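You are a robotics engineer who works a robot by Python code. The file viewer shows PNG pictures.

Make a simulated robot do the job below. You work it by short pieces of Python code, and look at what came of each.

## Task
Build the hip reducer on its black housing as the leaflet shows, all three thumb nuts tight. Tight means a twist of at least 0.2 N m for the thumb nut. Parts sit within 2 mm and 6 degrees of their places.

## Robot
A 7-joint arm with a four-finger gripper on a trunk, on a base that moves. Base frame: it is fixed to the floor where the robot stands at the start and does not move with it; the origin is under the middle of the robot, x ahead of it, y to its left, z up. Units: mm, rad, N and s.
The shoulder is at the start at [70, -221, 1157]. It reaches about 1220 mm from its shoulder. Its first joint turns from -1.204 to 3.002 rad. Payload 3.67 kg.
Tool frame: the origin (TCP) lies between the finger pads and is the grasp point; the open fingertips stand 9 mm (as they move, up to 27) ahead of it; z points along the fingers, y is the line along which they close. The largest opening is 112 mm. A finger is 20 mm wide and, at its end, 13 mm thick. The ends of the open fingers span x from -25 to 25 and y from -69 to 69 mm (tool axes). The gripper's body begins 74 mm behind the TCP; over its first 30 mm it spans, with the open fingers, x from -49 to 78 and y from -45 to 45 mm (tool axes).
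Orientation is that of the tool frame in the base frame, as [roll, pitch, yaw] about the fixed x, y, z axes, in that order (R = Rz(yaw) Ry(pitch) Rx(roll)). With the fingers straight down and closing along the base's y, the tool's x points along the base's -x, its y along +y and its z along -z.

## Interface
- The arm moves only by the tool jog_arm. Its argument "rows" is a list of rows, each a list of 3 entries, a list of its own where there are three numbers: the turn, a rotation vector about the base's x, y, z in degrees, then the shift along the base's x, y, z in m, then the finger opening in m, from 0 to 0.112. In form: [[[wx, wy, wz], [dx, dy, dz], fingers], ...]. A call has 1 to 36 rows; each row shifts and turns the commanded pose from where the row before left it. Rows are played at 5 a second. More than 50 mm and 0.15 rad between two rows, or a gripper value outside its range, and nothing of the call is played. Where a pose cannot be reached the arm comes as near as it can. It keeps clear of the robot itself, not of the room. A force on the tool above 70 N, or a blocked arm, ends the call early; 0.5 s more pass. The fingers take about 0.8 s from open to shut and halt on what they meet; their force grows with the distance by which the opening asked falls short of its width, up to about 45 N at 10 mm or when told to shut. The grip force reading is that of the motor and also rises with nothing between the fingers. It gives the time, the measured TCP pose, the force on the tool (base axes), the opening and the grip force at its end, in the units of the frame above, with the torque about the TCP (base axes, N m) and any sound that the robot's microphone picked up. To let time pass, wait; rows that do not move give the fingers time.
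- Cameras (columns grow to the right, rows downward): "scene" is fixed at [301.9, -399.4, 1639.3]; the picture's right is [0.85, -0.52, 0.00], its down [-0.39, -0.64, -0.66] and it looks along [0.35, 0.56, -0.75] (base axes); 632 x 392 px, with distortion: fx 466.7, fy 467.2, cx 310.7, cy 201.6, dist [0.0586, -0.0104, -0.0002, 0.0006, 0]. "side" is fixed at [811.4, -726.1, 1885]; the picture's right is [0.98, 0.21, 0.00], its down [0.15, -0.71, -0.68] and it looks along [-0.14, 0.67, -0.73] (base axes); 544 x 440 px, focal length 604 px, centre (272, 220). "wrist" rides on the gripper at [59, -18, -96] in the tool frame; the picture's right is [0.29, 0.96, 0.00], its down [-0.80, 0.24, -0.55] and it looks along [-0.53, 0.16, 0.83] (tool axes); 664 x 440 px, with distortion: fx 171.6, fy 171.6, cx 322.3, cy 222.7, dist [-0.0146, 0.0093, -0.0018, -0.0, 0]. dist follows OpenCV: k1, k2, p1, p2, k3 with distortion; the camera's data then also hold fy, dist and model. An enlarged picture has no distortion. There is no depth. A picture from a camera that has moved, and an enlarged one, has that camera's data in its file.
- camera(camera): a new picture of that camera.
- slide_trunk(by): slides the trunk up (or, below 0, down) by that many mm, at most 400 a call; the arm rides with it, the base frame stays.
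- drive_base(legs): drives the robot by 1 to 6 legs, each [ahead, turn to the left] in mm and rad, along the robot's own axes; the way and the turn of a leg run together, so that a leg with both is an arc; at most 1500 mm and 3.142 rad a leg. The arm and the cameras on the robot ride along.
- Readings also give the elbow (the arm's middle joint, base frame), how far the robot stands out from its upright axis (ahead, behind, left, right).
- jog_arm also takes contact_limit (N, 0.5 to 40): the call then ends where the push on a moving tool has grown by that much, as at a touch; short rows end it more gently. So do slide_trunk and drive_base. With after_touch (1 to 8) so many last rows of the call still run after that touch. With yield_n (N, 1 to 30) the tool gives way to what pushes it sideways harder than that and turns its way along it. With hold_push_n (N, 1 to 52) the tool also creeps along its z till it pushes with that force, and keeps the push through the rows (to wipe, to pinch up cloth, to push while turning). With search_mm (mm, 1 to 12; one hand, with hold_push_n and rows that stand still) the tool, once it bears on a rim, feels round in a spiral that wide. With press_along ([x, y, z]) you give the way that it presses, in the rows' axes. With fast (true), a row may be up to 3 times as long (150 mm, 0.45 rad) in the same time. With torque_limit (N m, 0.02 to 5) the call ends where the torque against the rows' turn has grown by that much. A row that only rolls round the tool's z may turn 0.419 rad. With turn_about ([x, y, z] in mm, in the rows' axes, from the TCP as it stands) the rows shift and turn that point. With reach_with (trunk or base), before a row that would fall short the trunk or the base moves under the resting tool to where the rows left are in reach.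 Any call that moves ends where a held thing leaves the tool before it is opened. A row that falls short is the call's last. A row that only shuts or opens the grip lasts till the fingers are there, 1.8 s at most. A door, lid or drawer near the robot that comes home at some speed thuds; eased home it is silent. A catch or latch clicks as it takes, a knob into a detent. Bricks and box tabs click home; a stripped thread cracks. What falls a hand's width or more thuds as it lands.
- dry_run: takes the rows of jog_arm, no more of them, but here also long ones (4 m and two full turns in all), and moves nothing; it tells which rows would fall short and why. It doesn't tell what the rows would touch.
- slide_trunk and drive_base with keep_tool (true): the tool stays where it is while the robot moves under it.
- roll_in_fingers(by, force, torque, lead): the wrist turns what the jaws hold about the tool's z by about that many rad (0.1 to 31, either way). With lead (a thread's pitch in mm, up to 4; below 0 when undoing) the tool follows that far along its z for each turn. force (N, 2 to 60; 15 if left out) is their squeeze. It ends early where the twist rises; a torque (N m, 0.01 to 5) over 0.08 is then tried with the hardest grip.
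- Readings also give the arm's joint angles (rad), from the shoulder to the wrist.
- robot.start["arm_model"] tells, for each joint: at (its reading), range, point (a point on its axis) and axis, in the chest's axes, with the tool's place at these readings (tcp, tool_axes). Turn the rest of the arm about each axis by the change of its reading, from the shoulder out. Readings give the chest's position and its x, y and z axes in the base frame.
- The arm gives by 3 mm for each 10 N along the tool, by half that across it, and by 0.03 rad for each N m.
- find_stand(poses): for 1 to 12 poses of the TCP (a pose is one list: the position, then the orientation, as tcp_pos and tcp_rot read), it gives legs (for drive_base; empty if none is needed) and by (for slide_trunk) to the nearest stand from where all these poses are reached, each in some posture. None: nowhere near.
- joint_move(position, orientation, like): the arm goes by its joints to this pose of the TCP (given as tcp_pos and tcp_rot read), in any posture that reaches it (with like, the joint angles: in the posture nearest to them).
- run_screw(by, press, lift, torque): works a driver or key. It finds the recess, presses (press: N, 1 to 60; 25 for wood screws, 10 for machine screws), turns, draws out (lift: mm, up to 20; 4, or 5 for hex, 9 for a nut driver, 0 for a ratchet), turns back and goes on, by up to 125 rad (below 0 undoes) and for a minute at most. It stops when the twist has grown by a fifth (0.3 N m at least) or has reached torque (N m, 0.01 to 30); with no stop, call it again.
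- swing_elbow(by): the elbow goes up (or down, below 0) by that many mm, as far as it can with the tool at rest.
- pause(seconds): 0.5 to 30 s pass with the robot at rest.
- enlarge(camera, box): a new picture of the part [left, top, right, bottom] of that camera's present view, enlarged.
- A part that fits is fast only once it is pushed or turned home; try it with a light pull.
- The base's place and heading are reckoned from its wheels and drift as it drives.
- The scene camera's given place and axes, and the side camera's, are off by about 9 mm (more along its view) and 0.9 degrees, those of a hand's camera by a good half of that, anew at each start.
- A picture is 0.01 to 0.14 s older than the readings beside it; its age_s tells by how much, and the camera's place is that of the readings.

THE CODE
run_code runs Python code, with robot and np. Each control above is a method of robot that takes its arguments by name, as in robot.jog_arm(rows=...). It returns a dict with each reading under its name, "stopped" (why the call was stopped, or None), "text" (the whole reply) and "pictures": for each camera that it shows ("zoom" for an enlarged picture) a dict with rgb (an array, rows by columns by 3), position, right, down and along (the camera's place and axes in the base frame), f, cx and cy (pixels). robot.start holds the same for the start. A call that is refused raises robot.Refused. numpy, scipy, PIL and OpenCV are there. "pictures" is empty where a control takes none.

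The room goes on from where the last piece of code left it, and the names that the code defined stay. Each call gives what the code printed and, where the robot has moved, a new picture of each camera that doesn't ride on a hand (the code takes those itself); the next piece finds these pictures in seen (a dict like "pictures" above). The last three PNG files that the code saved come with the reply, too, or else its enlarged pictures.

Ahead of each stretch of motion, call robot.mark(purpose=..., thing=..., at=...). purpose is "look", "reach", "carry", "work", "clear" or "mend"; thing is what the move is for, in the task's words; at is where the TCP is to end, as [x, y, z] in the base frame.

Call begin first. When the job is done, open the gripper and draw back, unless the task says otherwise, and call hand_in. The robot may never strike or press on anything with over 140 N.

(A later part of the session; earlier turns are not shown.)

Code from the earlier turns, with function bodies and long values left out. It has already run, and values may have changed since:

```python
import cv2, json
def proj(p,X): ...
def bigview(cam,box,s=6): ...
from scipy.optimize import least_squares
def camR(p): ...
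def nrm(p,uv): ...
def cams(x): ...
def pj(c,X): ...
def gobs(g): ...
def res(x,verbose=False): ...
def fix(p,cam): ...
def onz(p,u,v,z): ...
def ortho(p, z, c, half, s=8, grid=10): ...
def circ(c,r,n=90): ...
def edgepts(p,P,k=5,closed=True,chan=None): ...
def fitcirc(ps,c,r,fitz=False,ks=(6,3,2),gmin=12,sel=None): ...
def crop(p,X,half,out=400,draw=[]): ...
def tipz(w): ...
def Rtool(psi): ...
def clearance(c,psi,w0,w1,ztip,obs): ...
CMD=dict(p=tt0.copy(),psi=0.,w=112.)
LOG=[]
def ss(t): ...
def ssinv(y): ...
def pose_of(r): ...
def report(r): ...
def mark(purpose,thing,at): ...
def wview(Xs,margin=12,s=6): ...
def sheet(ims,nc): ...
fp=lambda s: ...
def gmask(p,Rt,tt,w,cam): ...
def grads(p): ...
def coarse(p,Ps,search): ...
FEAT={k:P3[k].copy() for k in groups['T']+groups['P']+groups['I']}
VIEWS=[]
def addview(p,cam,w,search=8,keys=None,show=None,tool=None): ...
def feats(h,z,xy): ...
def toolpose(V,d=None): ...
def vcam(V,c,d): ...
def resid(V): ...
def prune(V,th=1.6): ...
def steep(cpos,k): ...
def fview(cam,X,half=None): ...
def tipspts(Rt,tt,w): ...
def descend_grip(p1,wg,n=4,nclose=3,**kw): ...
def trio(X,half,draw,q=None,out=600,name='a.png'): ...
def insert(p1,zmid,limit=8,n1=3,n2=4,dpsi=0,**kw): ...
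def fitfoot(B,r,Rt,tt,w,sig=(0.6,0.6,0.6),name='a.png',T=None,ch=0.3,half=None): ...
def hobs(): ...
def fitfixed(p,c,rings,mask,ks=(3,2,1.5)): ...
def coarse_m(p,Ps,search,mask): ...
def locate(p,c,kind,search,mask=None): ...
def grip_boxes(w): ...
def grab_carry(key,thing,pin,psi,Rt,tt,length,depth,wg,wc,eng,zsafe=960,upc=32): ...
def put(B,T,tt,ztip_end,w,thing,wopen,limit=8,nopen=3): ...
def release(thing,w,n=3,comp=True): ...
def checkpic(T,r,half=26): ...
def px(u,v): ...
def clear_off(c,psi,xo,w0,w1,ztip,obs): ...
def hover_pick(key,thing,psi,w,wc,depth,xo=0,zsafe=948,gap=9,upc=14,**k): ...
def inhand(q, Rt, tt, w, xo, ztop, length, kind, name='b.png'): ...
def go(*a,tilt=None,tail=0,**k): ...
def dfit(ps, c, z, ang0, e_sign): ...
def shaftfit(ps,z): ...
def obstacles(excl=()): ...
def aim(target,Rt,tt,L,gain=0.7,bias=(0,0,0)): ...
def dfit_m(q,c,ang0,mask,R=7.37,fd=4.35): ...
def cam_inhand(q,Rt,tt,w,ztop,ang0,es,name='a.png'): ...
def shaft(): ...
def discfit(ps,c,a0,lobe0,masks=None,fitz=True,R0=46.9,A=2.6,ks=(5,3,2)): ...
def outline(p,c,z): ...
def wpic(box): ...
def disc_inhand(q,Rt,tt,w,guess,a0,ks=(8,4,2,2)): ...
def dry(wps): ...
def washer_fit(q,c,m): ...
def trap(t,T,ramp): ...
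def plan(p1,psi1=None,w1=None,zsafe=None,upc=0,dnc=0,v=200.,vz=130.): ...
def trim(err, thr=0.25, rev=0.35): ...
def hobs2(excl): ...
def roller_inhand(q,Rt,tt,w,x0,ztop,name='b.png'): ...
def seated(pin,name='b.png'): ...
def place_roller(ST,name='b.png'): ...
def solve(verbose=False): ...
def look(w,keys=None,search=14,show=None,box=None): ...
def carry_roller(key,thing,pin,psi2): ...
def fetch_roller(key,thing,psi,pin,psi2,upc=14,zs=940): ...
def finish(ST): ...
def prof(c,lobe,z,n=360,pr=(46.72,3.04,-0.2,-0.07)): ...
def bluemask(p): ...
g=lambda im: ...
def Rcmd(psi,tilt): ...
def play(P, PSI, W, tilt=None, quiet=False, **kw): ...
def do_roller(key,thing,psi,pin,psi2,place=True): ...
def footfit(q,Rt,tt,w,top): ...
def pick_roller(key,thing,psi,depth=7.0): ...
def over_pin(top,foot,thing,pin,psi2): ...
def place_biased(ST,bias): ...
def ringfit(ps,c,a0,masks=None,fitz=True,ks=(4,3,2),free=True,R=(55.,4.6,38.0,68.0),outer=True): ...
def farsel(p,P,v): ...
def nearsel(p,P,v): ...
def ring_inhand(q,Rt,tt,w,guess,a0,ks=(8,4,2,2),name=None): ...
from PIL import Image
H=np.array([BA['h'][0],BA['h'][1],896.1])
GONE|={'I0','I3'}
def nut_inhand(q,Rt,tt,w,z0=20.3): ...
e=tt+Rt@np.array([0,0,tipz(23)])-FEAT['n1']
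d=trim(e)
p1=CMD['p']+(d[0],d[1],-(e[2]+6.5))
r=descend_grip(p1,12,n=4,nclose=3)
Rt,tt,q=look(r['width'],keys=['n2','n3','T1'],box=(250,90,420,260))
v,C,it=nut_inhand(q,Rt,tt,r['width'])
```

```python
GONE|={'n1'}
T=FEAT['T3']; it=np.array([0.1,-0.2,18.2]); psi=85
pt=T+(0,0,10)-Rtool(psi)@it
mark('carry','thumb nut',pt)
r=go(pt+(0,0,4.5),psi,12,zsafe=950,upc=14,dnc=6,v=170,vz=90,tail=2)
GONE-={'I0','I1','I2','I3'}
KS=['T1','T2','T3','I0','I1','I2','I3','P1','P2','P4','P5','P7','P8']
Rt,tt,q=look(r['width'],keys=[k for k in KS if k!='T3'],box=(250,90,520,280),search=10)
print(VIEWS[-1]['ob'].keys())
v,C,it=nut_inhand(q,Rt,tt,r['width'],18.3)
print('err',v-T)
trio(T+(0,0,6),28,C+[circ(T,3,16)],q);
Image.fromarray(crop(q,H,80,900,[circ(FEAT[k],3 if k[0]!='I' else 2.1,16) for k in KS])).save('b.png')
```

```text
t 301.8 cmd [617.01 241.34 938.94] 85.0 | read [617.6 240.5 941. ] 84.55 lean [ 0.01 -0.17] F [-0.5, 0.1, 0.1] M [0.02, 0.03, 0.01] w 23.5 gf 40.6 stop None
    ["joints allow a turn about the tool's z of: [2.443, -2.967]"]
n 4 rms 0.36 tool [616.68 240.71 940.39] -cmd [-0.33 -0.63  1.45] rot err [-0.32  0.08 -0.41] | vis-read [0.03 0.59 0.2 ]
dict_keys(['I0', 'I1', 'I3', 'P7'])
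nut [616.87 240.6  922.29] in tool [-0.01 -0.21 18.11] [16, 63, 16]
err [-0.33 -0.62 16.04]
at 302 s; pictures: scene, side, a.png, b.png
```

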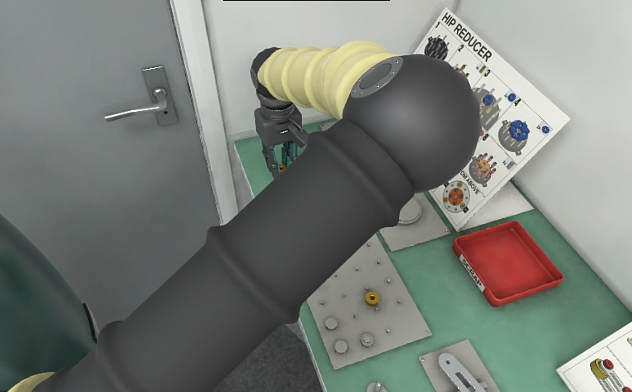

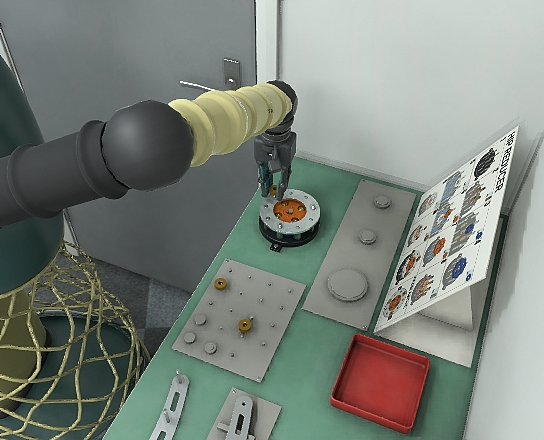

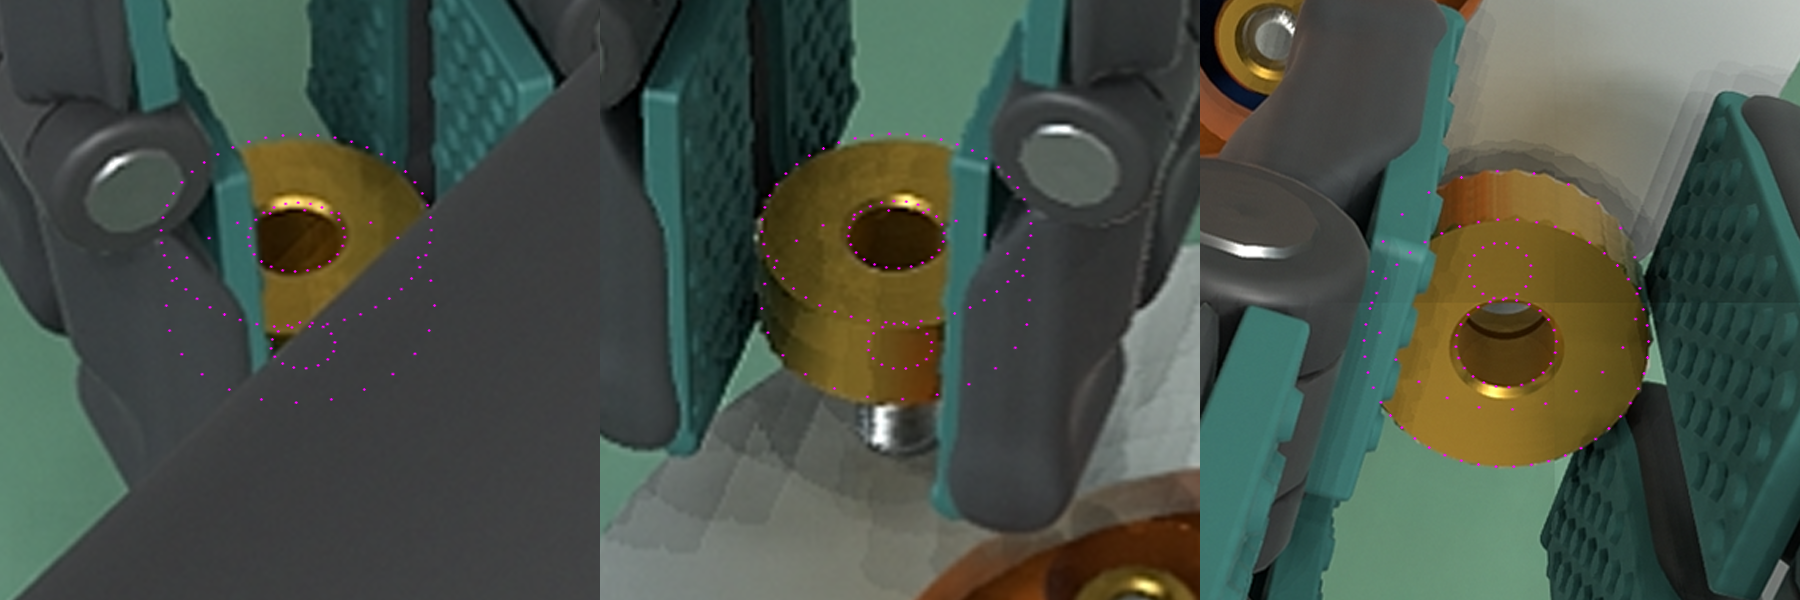

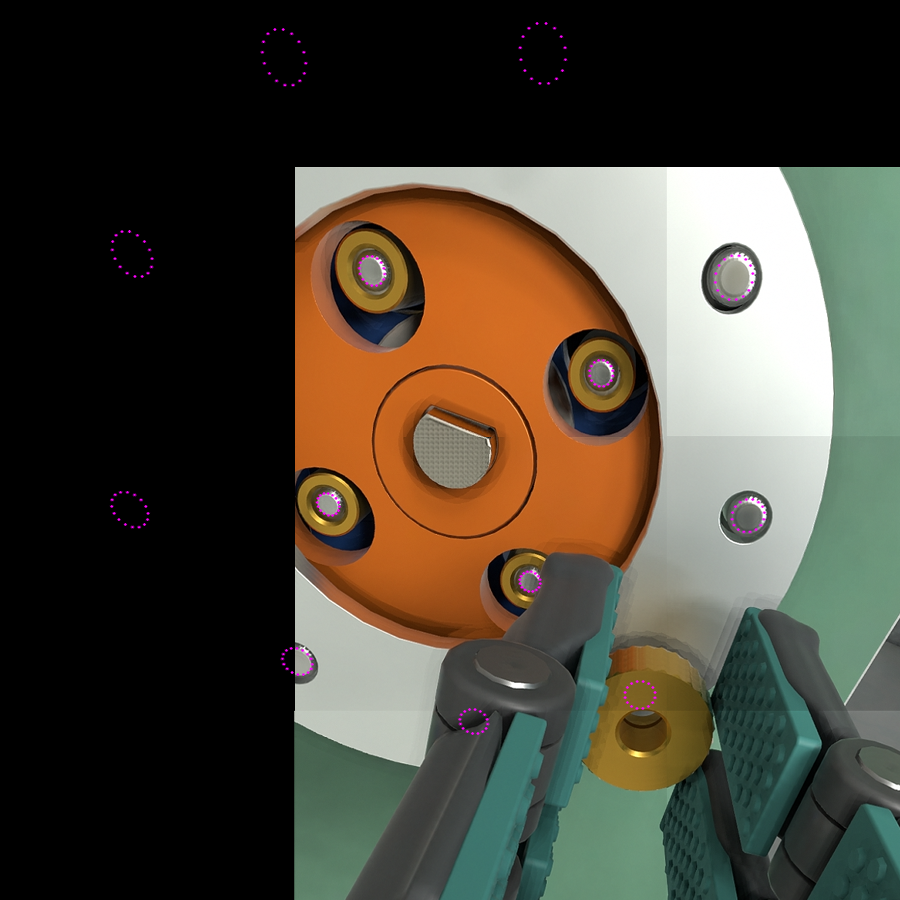

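```python
WB=(160,30,420,270)
Rt,tt,q=look(23.5,keys=[k for k in KS if k!='T3'],box=WB,search=10)
print(VIEWS[-1]['ob'].keys())
v,C,it=nut_inhand(q,Rt,tt,23.5,18.3); e=v-T; print('err',e)
d=trim(e,rev=0.3)
p1=CMD['p']+(d[0],d[1],-(e[2]-10)-3.5)
r=insert(p1,CMD['p'][2]-3,limit=3,n1=2,n2=6)
Rt,tt,q=look(23.5,keys=[k for k in KS if k!='T3'],box=WB,search=10)
v,C,it=nut_inhand(q,Rt,tt,23.5,18.3); print('err',v-T)
trio(T+(0,0,4),28,C+[circ(T,3,16)],q);
```

```text
n 9 rms 0.47 tool [616.74 240.65 940.19] -cmd [-0.27 -0.69  1.25] rot err [-0.27  0.17 -0.35] | vis-read [0.1  0.53 0.  ]
dict_keys(['T1', 'T2', 'I0', 'I1', 'I3', 'P1', 'P2', 'P4', 'P7'])
nut [616.92 240.57 922.11] in tool [-0.03 -0.23 18.08] [16, 65, 15]
err [-0.28 -0.65 15.87]
t 302.8 cmd [617.18 241.72 929.57] 85.0 | read [617.4 243.5 939.1] 84.55 lean [ 0.01 -0.17] F [0.2, 0.6, -0.5] M [0.0, -0.01, 0.02] w 23.5 gf 40.9 stop stopped in row 3: the force on the tool changed by as much as was asked; the commanded pose now lies on the row's line, as far along as the tool got
    ["joints allow a turn about the tool's z of: [2.443, -2.967]", "stopped in row 3: the force on the tool changed by as much as was asked; the commanded pose now lies on the row's line, as far along as the tool got"]
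n 8 rms 0.29 tool [617.15 241.48 938.37] -cmd [-0.02 -0.24  8.79] rot err [-0.24  0.04 -0.33] | vis-read [-0.18  0.02 -0.22]
nut [617.39 241.33 920.39] in tool [ 0.05 -0.25 17.97] [16, 66, 16]
err [ 0.18  0.11 14.15]
at 303 s; pictures: scene, side, a.png
```

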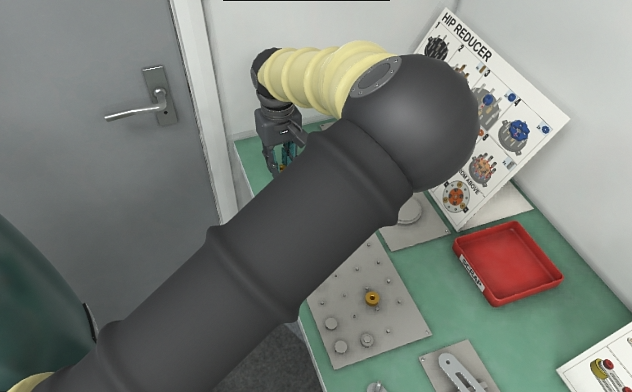

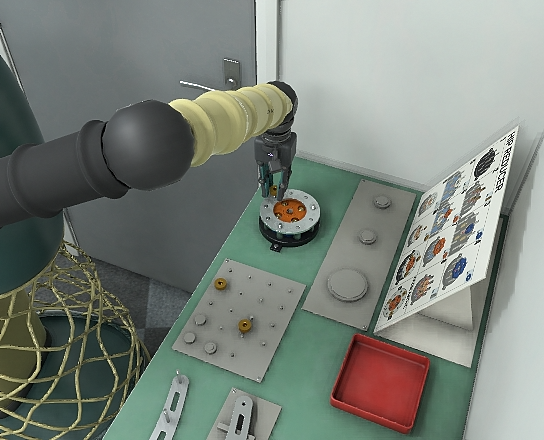

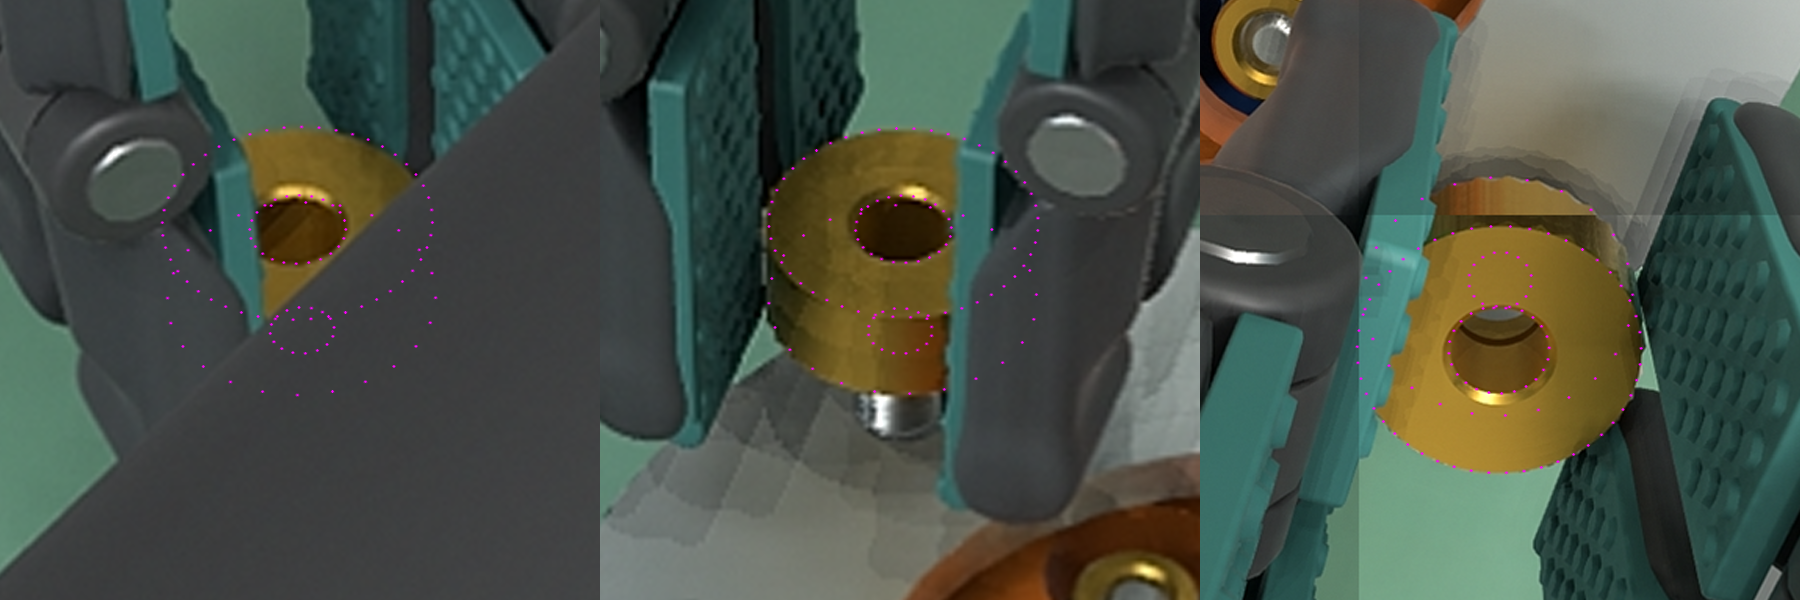

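```python
CMD['p']=np.array([617.18,241.72,938.0])
p1=CMD['p']+(0,0,-7.5)
r=insert(p1,936.8,limit=5,n1=1,n2=6)
Rt,tt,q=look(23.5,keys=[k for k in KS if k!='T3'],box=WB,search=10)
v,C,it=nut_inhand(q,Rt,tt,23.5,18.3); print('err',v-T)
trio(T+(0,0,4),28,C+[circ(T,3,16)],q);
```

```text
t 304.4 cmd [617.18 241.72 930.5 ] 85.0 | read [617.  241.9 934.2] 84.55 lean [-0.12 -0.28] F [-2.7, -3.2, 0.6] M [-0.04, 0.03, -0.01] w 23.3 gf 40.3 stop stopped in row 5: the force on the tool changed by as much as was asked; the commanded pose now lies on the row's line, as far along as the tool got
    ["joints allow a turn about the tool's z of: [2.443, -2.967]", "stopped in row 5: the force on the tool changed by as much as was asked; the commanded pose now lies on the row's line, as far along as the tool got"]
n 5 rms 0.23 tool [617.15 240.98 935.22] -cmd [-0.03 -0.74  4.72] rot err [-0.34  0.17 -0.36] | vis-read [-0.95  0.59 -0.77]
nut [617.3  240.9  916.92] in tool [-0.04 -0.2  18.31] [16, 62, 16]
err [ 0.09 -0.32 10.68]
at 304 s; pictures: scene, side, a.png
```

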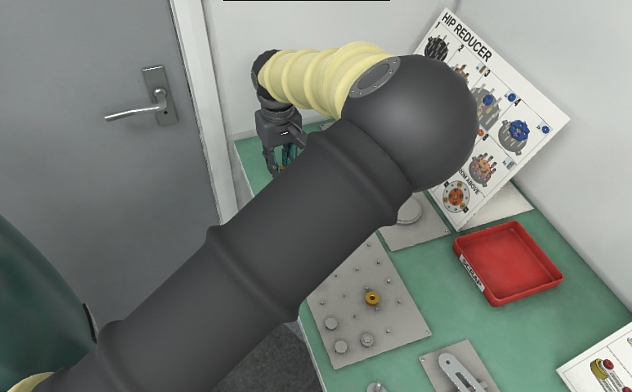

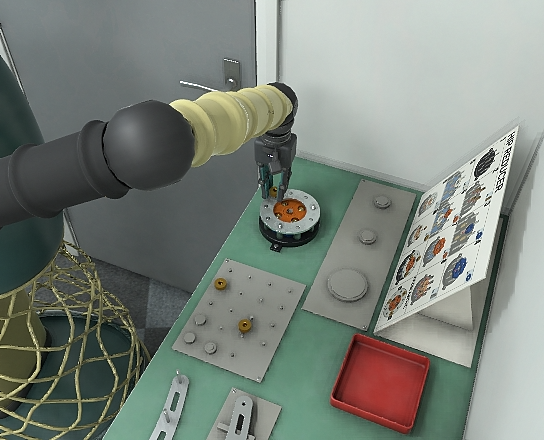

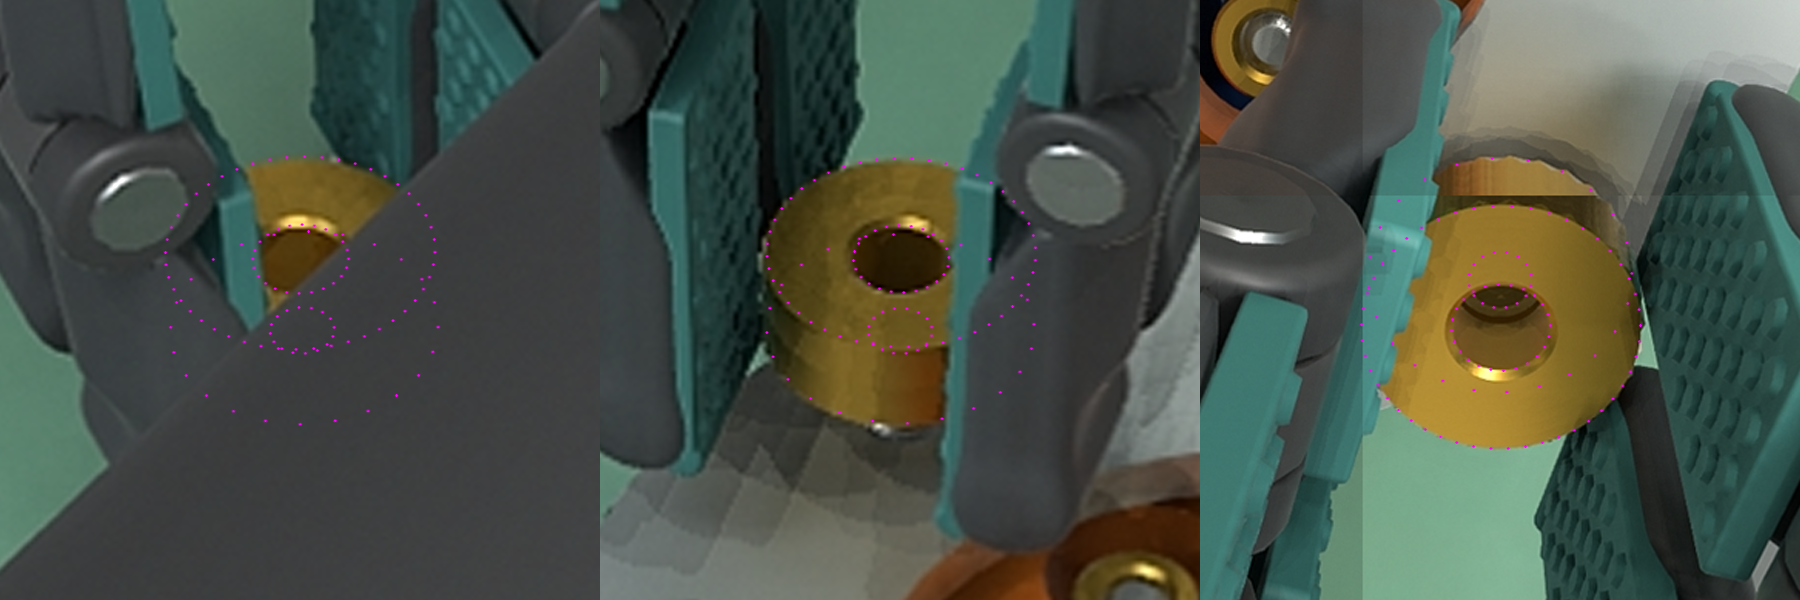

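```python
CMD['p']=np.array([617.18,241.72,934.5])
p1=CMD['p']+(-0.35,-0.45,-5)
r=insert(p1,934.0,limit=5,n1=1,n2=5)
Rt,tt,q=look(23.5,keys=[k for k in KS if k!='T3'],box=WB,search=10)
v,C,it=nut_inhand(q,Rt,tt,23.5,18.3); print('err',v-T)
trio(T+(0,0,4),28,C+[circ(T,3,16)],q);
```

```text
t 305.9 cmd [616.83 241.27 929.5 ] 85.0 | read [617.  241.9 934.2] 84.55 lean [-0.12 -0.28] F [3.2, -0.8, -0.1] M [-0.05, 0.1, 0.01] w 23.3 gf 40.7 stop stopped in row 5: the force on the tool changed by as much as was asked; the commanded pose now lies on the row's line, as far along as the tool got
    ["joints allow a turn about the tool's z of: [2.443, -2.967]", "stopped in row 5: the force on the tool changed by as much as was asked; the commanded pose now lies on the row's line, as far along as the tool got"]
n 6 rms 0.23 tool [617.15 240.96 935.2 ] -cmd [ 0.32 -0.31  5.7 ] rot err [-0.29  0.21 -0.38] | vis-read [-0.92  0.6  -0.83]
nut [617.27 240.87 916.93] in tool [-0.02 -0.18 18.27] [16, 63, 16]
err [ 0.06 -0.36 10.69]
at 306 s; pictures: scene, side, a.png
```

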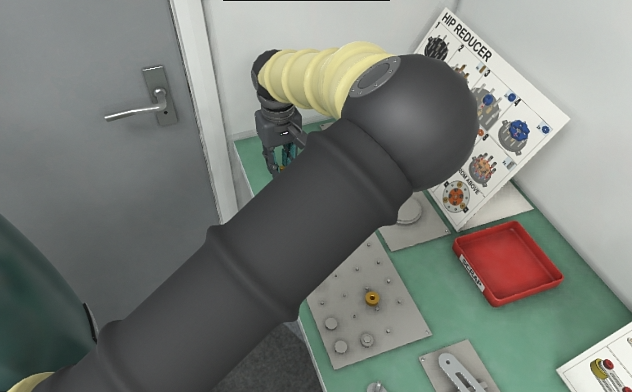

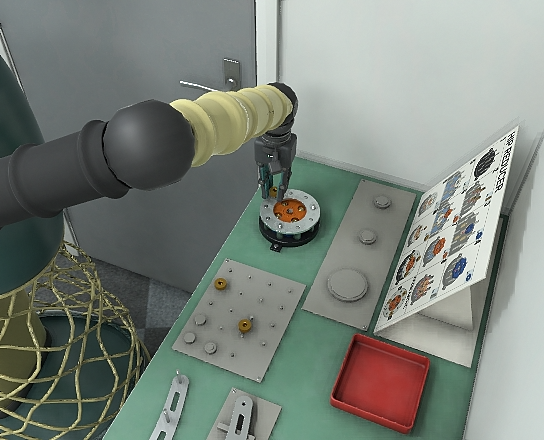

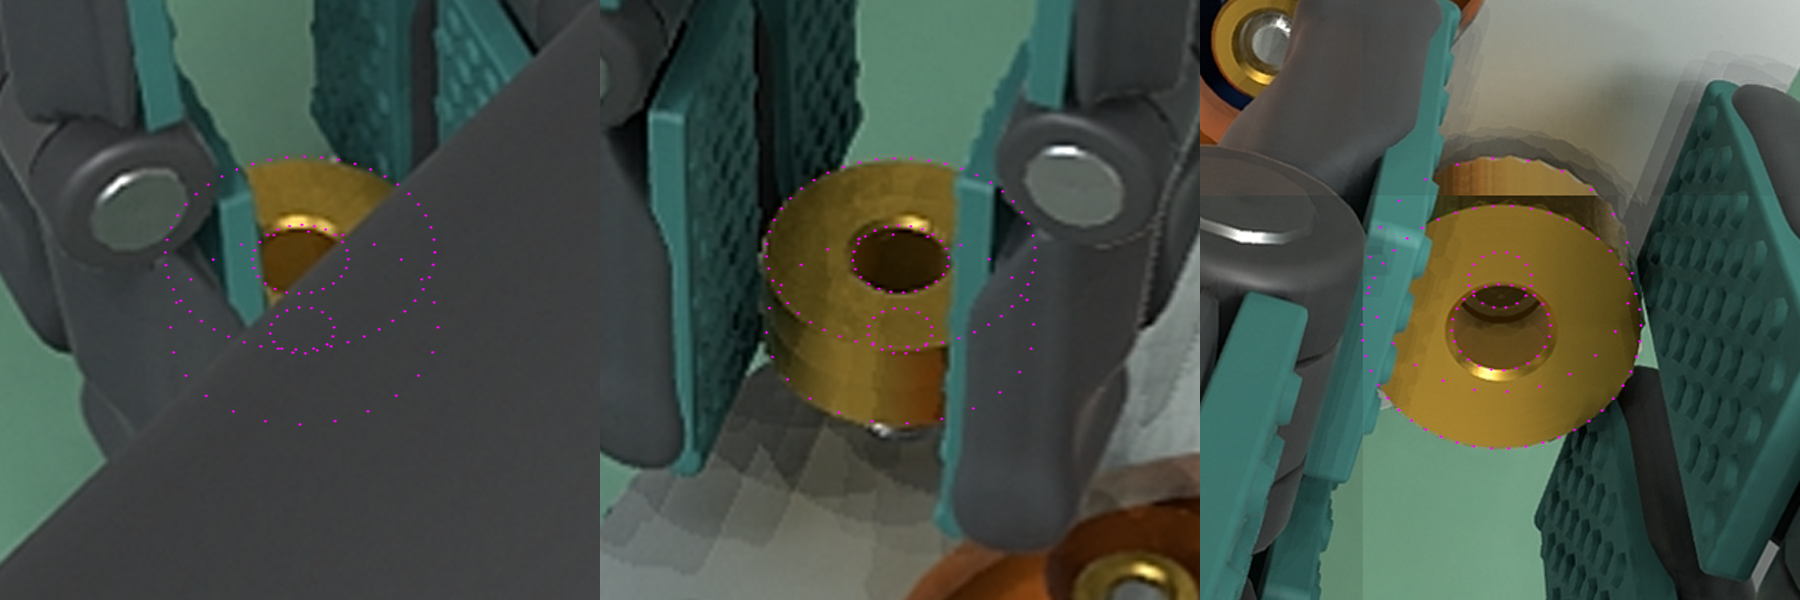

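```python
mark('work','thumb nut',(617.2,241.2,929.5))
r=robot.roll_in_fingers(by=31,force=15,torque=0.3,lead=1.25)
print(r['text'])
m_,ps_,tl_=pose_of(r); print(m_,ps_,tl_)
print({k:v for k,v in r.items() if k not in('text','pictures')})
```

```text
t: 366.4
tcp_pos: [617.2, 241.5, 931.5]
tcp_rot: [3.124, -0.003, -0.201]
force: [-0.2, -0.5, 0.0]
mean force: [-0.14, 0.08, 0.09]
torque: [-0.01, 0.0, 0.0]
width: 35.0
grasp_force: 0.0
joint angles: [1.834, 0.058, 1.281, 1.689, -1.332, -1.292, -1.382]
elbow: [577.4, -215.0, 1283.0]
trunk travel left (down, up): [-604.0, 236.0]
robot x, y, heading: [-2.5, -1.6, 0.001]
stands out: [706.0, 280.0, 300.0, 301.0]
chest position: [1.0, -0.3, 1157.8]
chest axes: [[1.0, 0.0, -0.0002], [0.0, 1.0, 0.0001], [0.0002, -0.0001, 1.0]]
fingers rolled: 14.242
strokes: 6
[617.2 241.5 931.5] 168.4835483178705 [-0.03 -1.02]
{'stopped': None, 't': 366.4, 'tcp_pos': [617.2, 241.5, 931.5], 'tcp_rot': [3.124, -0.003, -0.201], 'force': [-0.2, -0.5, 0.0], 'mean force': [-0.14, 0.08, 0.09], 'torque': [-0.01, 0.0, 0.0], 'width': 35.0, 'grasp_force': 0.0, 'joint angles': [1.834, 0.058, 1.281, 1.689, -1.332, -1.292, -1.382], 'elbow': [577.4, -215.0, 1283.0], 'trunk travel left (down, up)': [-604.0, 236.0], 'robot x, y, heading': [-2.5, -1.6, 0.001], 'stands out': [706.0, 280.0, 300.0, 301.0], 'chest position': [1.0, -0.3, 1157.8], 'chest axes': [[1.0, 0.0, -0.0002], [0.0, 1.0, 0.0001], [0.0002, -0.0001, 1.0]], 'fingers rolled': 14.242, 'strokes': 6}
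at 366 s; pictures: scene, side
```

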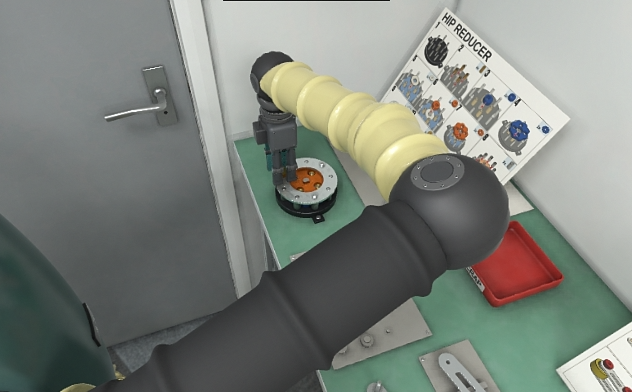

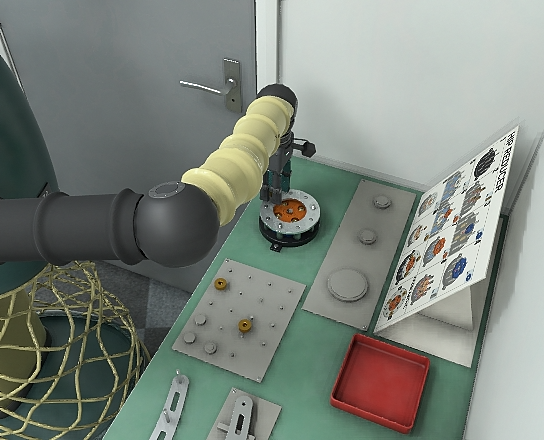

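```python
def sync(r):
    m_,ps_,tl_=pose_of(r); CMD.update(p=m_.copy(),psi=float(ps_),w=float(r['width']),tilt=np.zeros(2)); LOG.append((dict(CMD),{k:v for k,v in r.items() if k!='pictures'}))
sync(r)
Rt,tt,q=look(35,keys=[k for k in KS if k!='T3'],box=(220,20,560,270),search=10)
print(VIEWS[-1]['ob'].keys())
v,C,it=nut_inhand(q,Rt,tt,35,18.3); print('err',v-T)
trio(T+(0,0,2),28,C+[circ(T,3,16)],q);
```

```text
n 6 rms 0.38 tool [617.41 241.45 930.05] -cmd [ 0.21 -0.05 -1.45] rot err [-0.91 -0.07 -0.02] | vis-read [-0.45  0.2   0.56]
dict_keys(['T1', 'T2', 'I1', 'I3', 'P1', 'P8'])
nut [618.11 241.37 914.77] in tool [ 0.64 -0.29 15.29] [34, 57, 24]
err [0.9  0.14 8.52]
at 366 s; pictures: a.png
```

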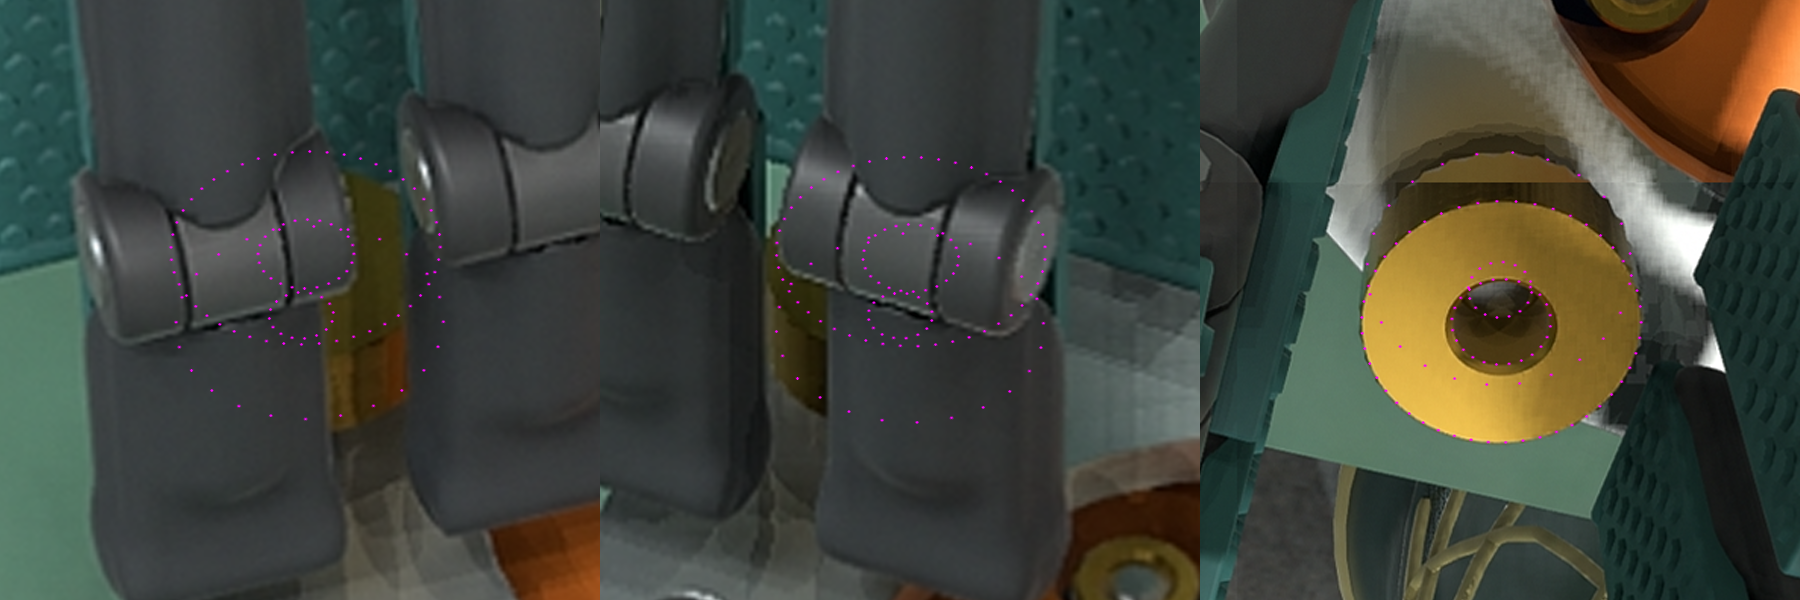

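```python
def nut_z(q,m,T,z0,ks=(8,4,2)):
    z=z0
    for k in ks:
        obs=[]; d=q['position'][:2]-T[:2]; d/=np.linalg.norm(d)
        for r_,dz,sel in ((12.5,0,lambda s:s<-0.1),(4.45,-0.9,lambda s:s<-0.3),(12.5,-10,lambda s:s>0.4)):
            P=circ((T[0],T[1],z+dz),r_,72); e,n,g_,ok=edgepts(q,P,k); u=np.clip(np.round(proj(q,P)).astype(int),0,np.array(m.shape[::-1])-1)
            ok&=(g_>5)&(m[u[:,1],u[:,0]]==0)&sel(((P-T)[:,:2]@d)/r_); obs.append((r_,dz,e,n,ok))
        f=lambda x:np.concatenate([((proj(q,circ((T[0],T[1],x[0]+dz),r_,72))-e)*n).sum(1)[ok] for r_,dz,e,n,ok in obs])
        s=least_squares(f,[z],loss='cauchy',f_scale=1.0); z=s.x[0]
    c=np.array([T[0],T[1],z]); print('nut top z',round(z,2),'med res',np.median(np.abs(s.fun)).round(2),[int(o[4].sum()) for o in obs])
    return z,[circ(c,12.5,48),circ(c-(0,0,0.9),4.45,24),circ(c-(0,0,10),12.5,24)]
z,C=nut_z(q,gmask(q,Rt,tt,35,'wrist'),T,913.5)
p0=fix(robot.camera(camera='wrist')['pictures']['wrist'],'wrist')
uv=proj(p0,np.array([FEAT['n2'],FEAT['n3']])); print(uv)
Image.fromarray(p0['rgb']).resize((1328,880)).save('b.png')
Image.fromarray(crop(q,T+(0,0,4),24,600,C)).save('a.png')
```

```text
nut top z 913.46 med res 0.48 [34, 26, 14]
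[[503.61 251.14]
 [622.27 207.22]]
at 366 s; pictures: b.png, a.png
```

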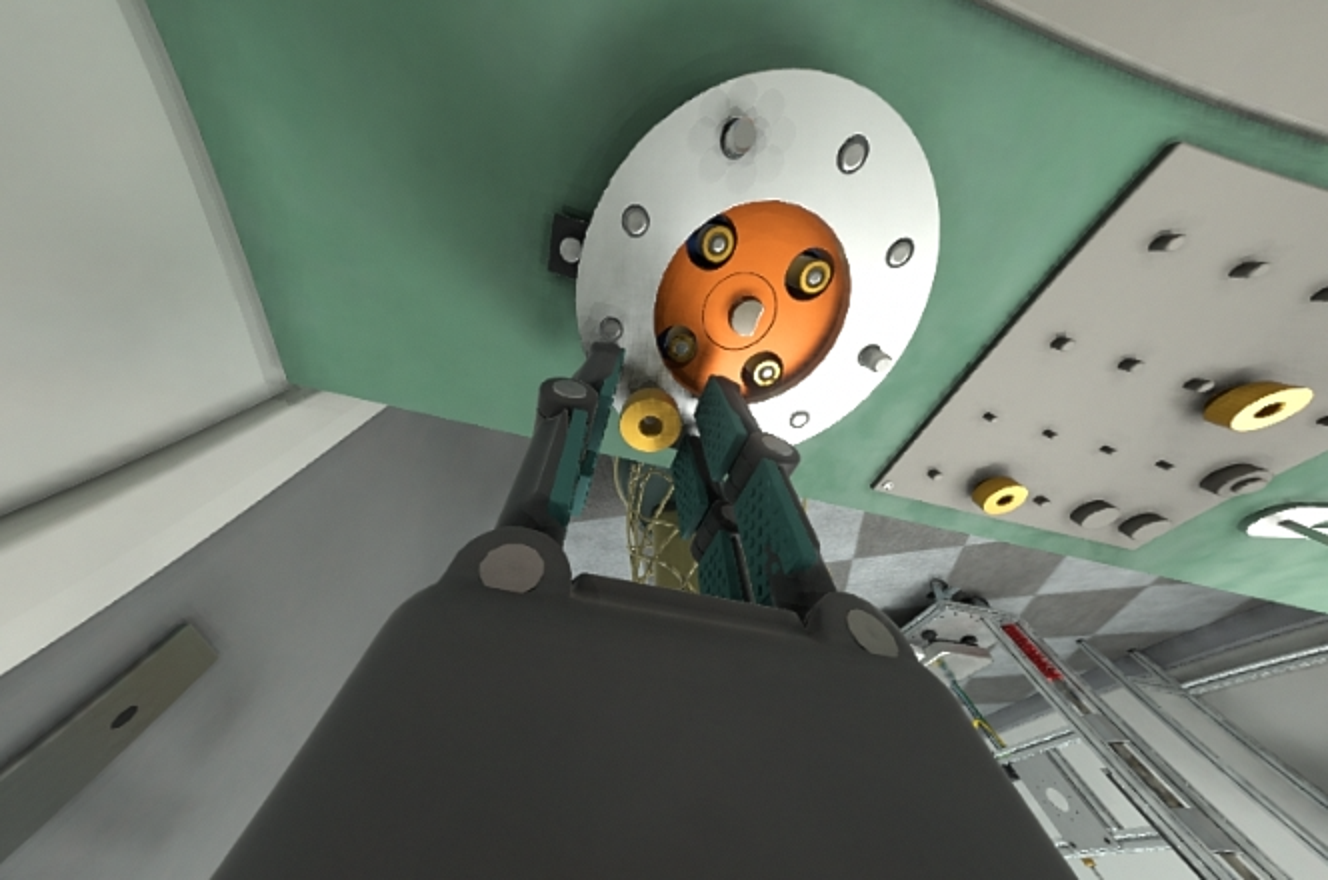

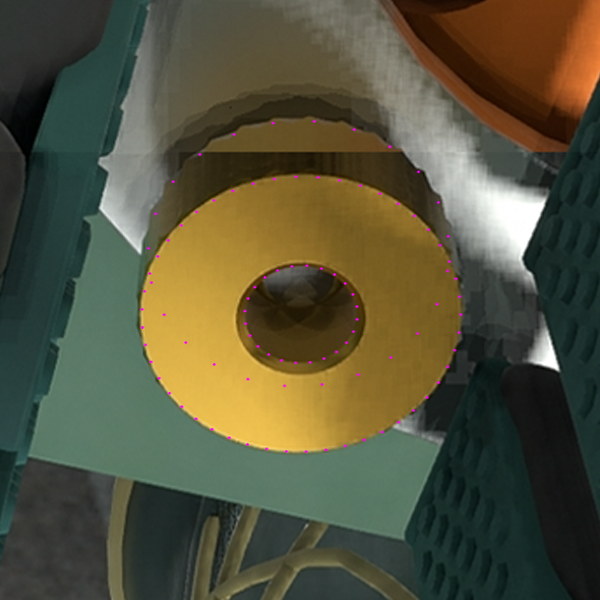

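```python
q2=bigview('wrist',[470,170,664,280]); q2=fix(q2,'wrist')
ims=[]
for k in ('n2','n3'):
    c=FEAT[k]-(0,0,8); d=c-q2['position']; L=np.linalg.norm(d); a=d/L; rt=np.cross(a,[0,0,1]); rt/=np.linalg.norm(rt); dn=np.cross(a,rt)
    gx,gy=np.meshgrid(np.linspace(-25,25,600),np.linspace(-25,25,600)); X=c+gx[...,None]*rt+gy[...,None]*dn
    uv=proj(q2,X.reshape(-1,3)).reshape(600,600,2).astype(np.float32)
    ims.append(g(cv2.remap(q2['rgb'],uv[...,0],uv[...,1],cv2.INTER_CUBIC))); print(np.degrees(np.arcsin(-a[2])))
Image.fromarray(np.hstack(ims)).save('a.png')
```

```text
31.164606315448122
26.58125342434247
at 366 s; pictures: a.png
```

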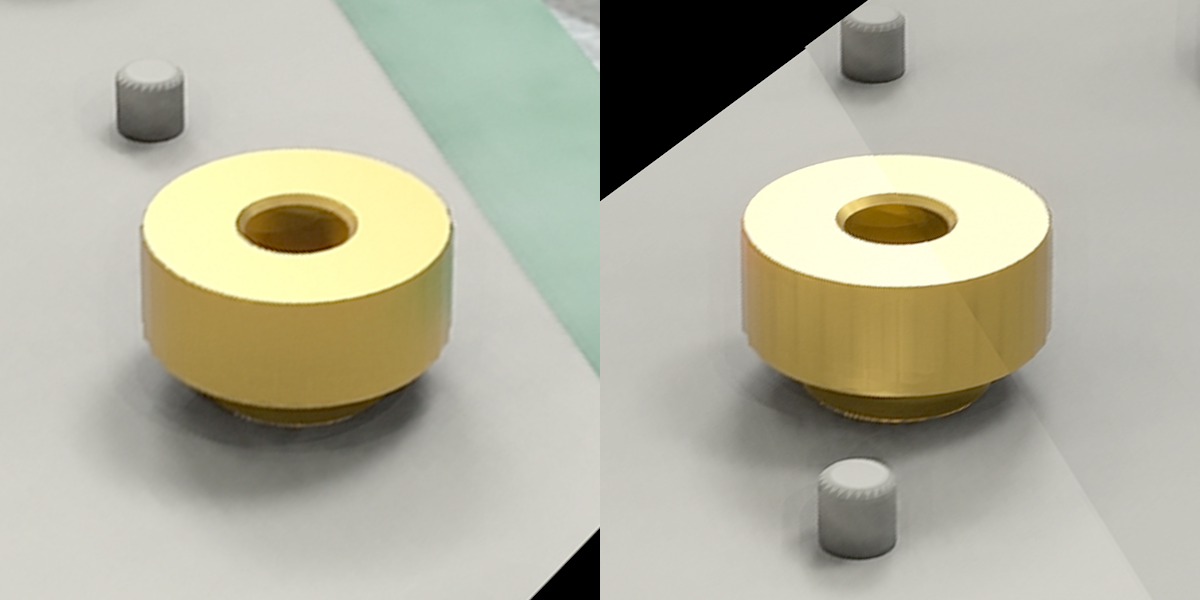

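```python
mark('work','thumb nut',(617.2,241.2,928.5))
r=robot.roll_in_fingers(by=20,force=15,torque=0.3,lead=1.25)
print(r['text']); sync(r); print(CMD)
def survey(T,w,z0,ex):
    p0=fix(robot.camera(camera='wrist')['pictures']['wrist'],'wrist'); ks=[k for k in KS if k not in ex]
    uv=proj(p0,np.array([FEAT[k] for k in ks]+[T])); lo=np.clip(uv.min(0)-22,0,None); hi=np.minimum(uv.max(0)+22,[664,280])
    Rt,tt,q=look(w,keys=ks,box=(int(lo[0]),int(lo[1]),int(hi[0]),int(max(hi[1],250))),search=10); print(VIEWS[-1]['ob'].keys())
    z,C=nut_z(q,gmask(q,Rt,tt,w,'wrist'),T,z0); trio(T+(0,0,0),28,C,q); return Rt,tt,q,z
Rt,tt,q,z=survey(T,r['width'],911.5,['T3'])
```

```text
t: 414.6
tcp_pos: [617.5, 241.3, 925.5]
tcp_rot: [3.134, -0.011, -1.1]
force: [-0.5, 0.4, 0.5]
mean force: [-0.09, 0.64, 0.16]
torque: [0.01, 0.01, -0.03]
width: 34.7
grasp_force: 0.0
joint angles: [1.943, 0.016, 1.159, 1.689, -1.216, -1.166, -0.524]
elbow: [561.4, -197.5, 1329.8]
trunk travel left (down, up): [-604.0, 236.0]
robot x, y, heading: [-2.5, -1.6, 0.001]
stands out: [686.0, 280.0, 300.0, 300.0]
chest position: [0.0, -1.0, 1155.5]
chest axes: [[1.0, 0.0, -0.0002], [0.0, 1.0, 0.0001], [0.0002, -0.0001, 1.0]]
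fingers rolled: 10.961
strokes: 6
stopped: the twist at the wrist rose to the torque asked for
{'p': array([617.5, 241.3, 925.5]), 'psi': 116.97464253560943, 'w': 34.7, 'tilt': array([0., 0.])}
n 7 rms 0.42 tool [617.68 241.05 925.32] -cmd [ 0.18 -0.25 -0.18] rot err [-0.87  0.05  0.05] | vis-read [ 0.61  0.76 -0.09]
dict_keys(['T1', 'T2', 'I0', 'I1', 'I3', 'P4', 'P8'])
nut top z 911.39 med res 0.3 [33, 29, 17]
at 415 s; pictures: scene, side, a.png
```

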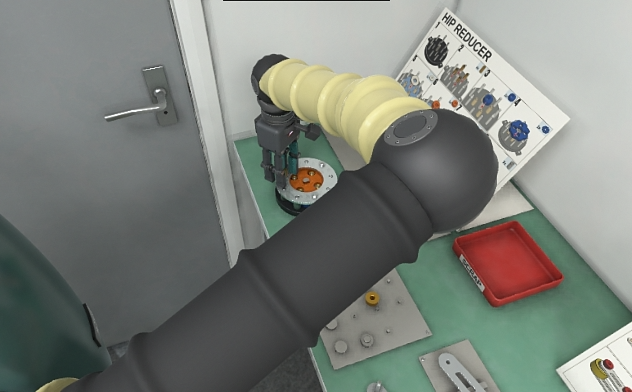

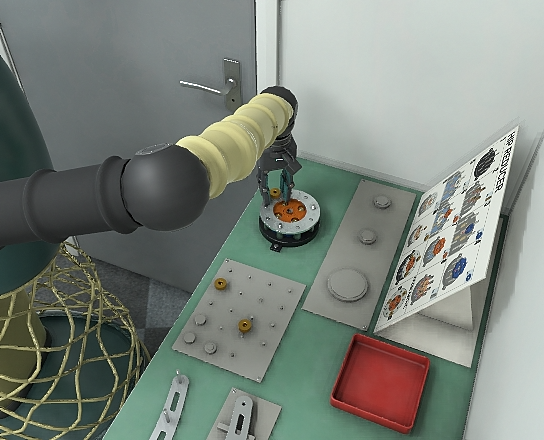

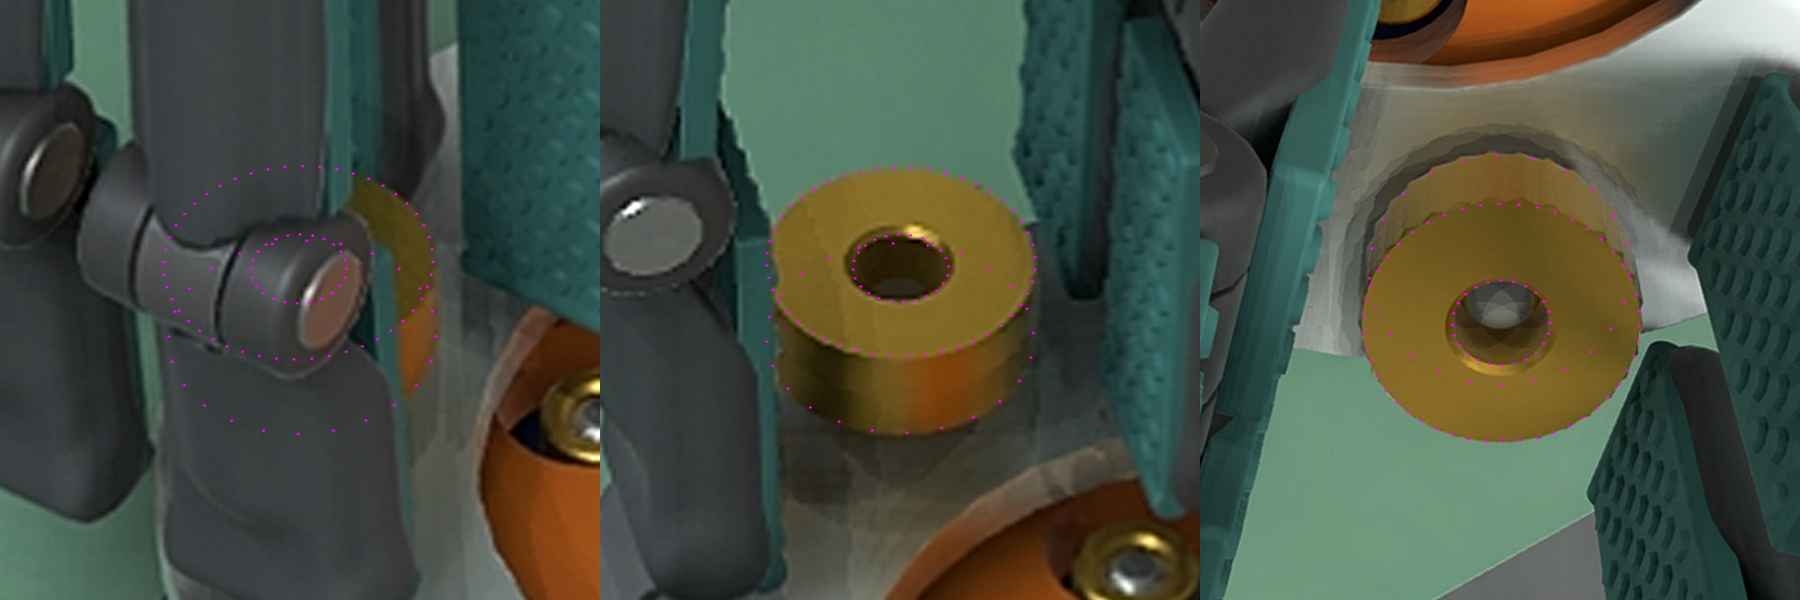

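```python
print(pose_of(r))
CMD['tilt']=np.array([-0.5,-0.1]); CMD['psi']+=0.3
p1=CMD['p']+(-0.2,0.1,4.5)
mark('work','thumb nut',p1)
r=descend_grip(p1,12,n=3,nclose=3)
def twist(lim=0.25,step=0.25,n=36):
    rows=[[[0,0,-step],[0,0,0],CMD['w']/1000]]*n
    r=robot.jog_arm(rows=rows,torque_limit=lim); ps0=CMD['psi']
    import re
    k=re.search(r'row (\d+)',r['stopped'] or ''); CMD['psi']=ps0-step*(int(k.group(1))-0.5 if k else n)
    LOG.append((dict(CMD),{k:v for k,v in r.items() if k!='pictures'})); report(r); return r
r=twist()
r=robot.pause(seconds=0.5); report(r)
```

```text
(array([617.5, 241.3, 925.5]), np.float64(116.97464253560943), array([-0.1 , -0.76]))
t 416.2 cmd [617.3 241.4 930. ] 117.27 | read [618.  242.  930.7] 117.09 lean [-0.28 -0.4 ] F [1.1, 2.1, 0.2] M [0.01, -0.03, 0.1] w 23.9 gf 41.5 stop None
    ["joints allow a turn about the tool's z of: [3.491, -2.443]"]
t 417.6 cmd [617.3 241.4 930. ] 116.4 | read [618.1 241.8 930.8] 116.69 lean [-0.44 -0.09] F [-0.5, 2.7, -0.8] M [-0.07, 0.02, -0.13] w 23.9 gf 41.4 stop stopped in row 4: the torque grew by the amount asked; the commanded pose is now the measured one
    ["joints allow a turn about the tool's z of: [3.491, -2.443]", 'stopped in row 4: the torque grew by the amount asked; the commanded pose is now the measured one']
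t 418.1 cmd [617.3 241.4 930. ] 116.4 | read [618.1 241.8 930.8] 116.69 lean [-0.44 -0.09] F [-2.2, -0.4, 1.4] M [0.01, 0.0, 0.09] w 23.9 gf 42.2 stop None
    ['mean force: [-0.8, 1.31, 0.43]']
at 418 s; pictures: scene, side
```

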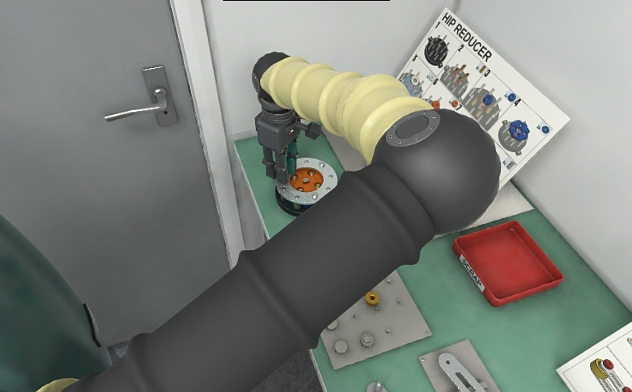

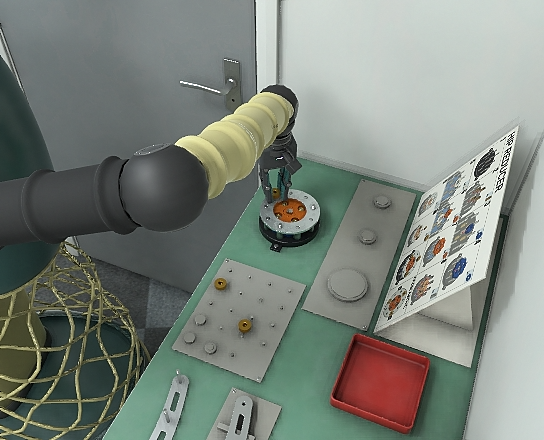

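```python
def meanM(n=8):
    Ms=[];Fs=[]
    for i in range(n):
        r=robot.pause(seconds=0.5); Ms.append(r['torque']); Fs.append(r['force'])
    Ms=np.array(Ms); print('Mz',Ms[:,2],'mean',Ms.mean(0).round(3),'F',np.mean(Fs,0).round(1),'psi',round(pose_of(r)[1],2),'j7',r['joint angles'][6]); return Ms[:,2].mean()
m0=meanM()
r=play([CMD['p']]*2,[CMD['psi']-0.3,CMD['psi']-0.6],[12,12])
m1=meanM()
```

```text
Mz [-0.03  0.1  -0.04  0.19 -0.07  0.13  0.04  0.11] mean [0.03 0.01 0.05] F [-0.9  0.4  0.8] psi 116.8 j7 -0.527
t 422.7 cmd [617.3 241.4 930. ] 115.8 | read [618.1 241.8 930.7] 116.8 lean [-0.39 -0.07] F [-0.1, -0.9, 0.1] M [-0.04, 0.22, 0.18] w 23.9 gf 41.2 stop None
    ["joints allow a turn about the tool's z of: [3.491, -2.443]"]
Mz [ 0.26  0.    0.3   0.08  0.33  0.1   0.33 -0.01] mean [ 0.01 -0.    0.17] F [-0.9  0.7  0.6] psi 116.29 j7 -0.52
at 427 s; pictures: scene, side
```

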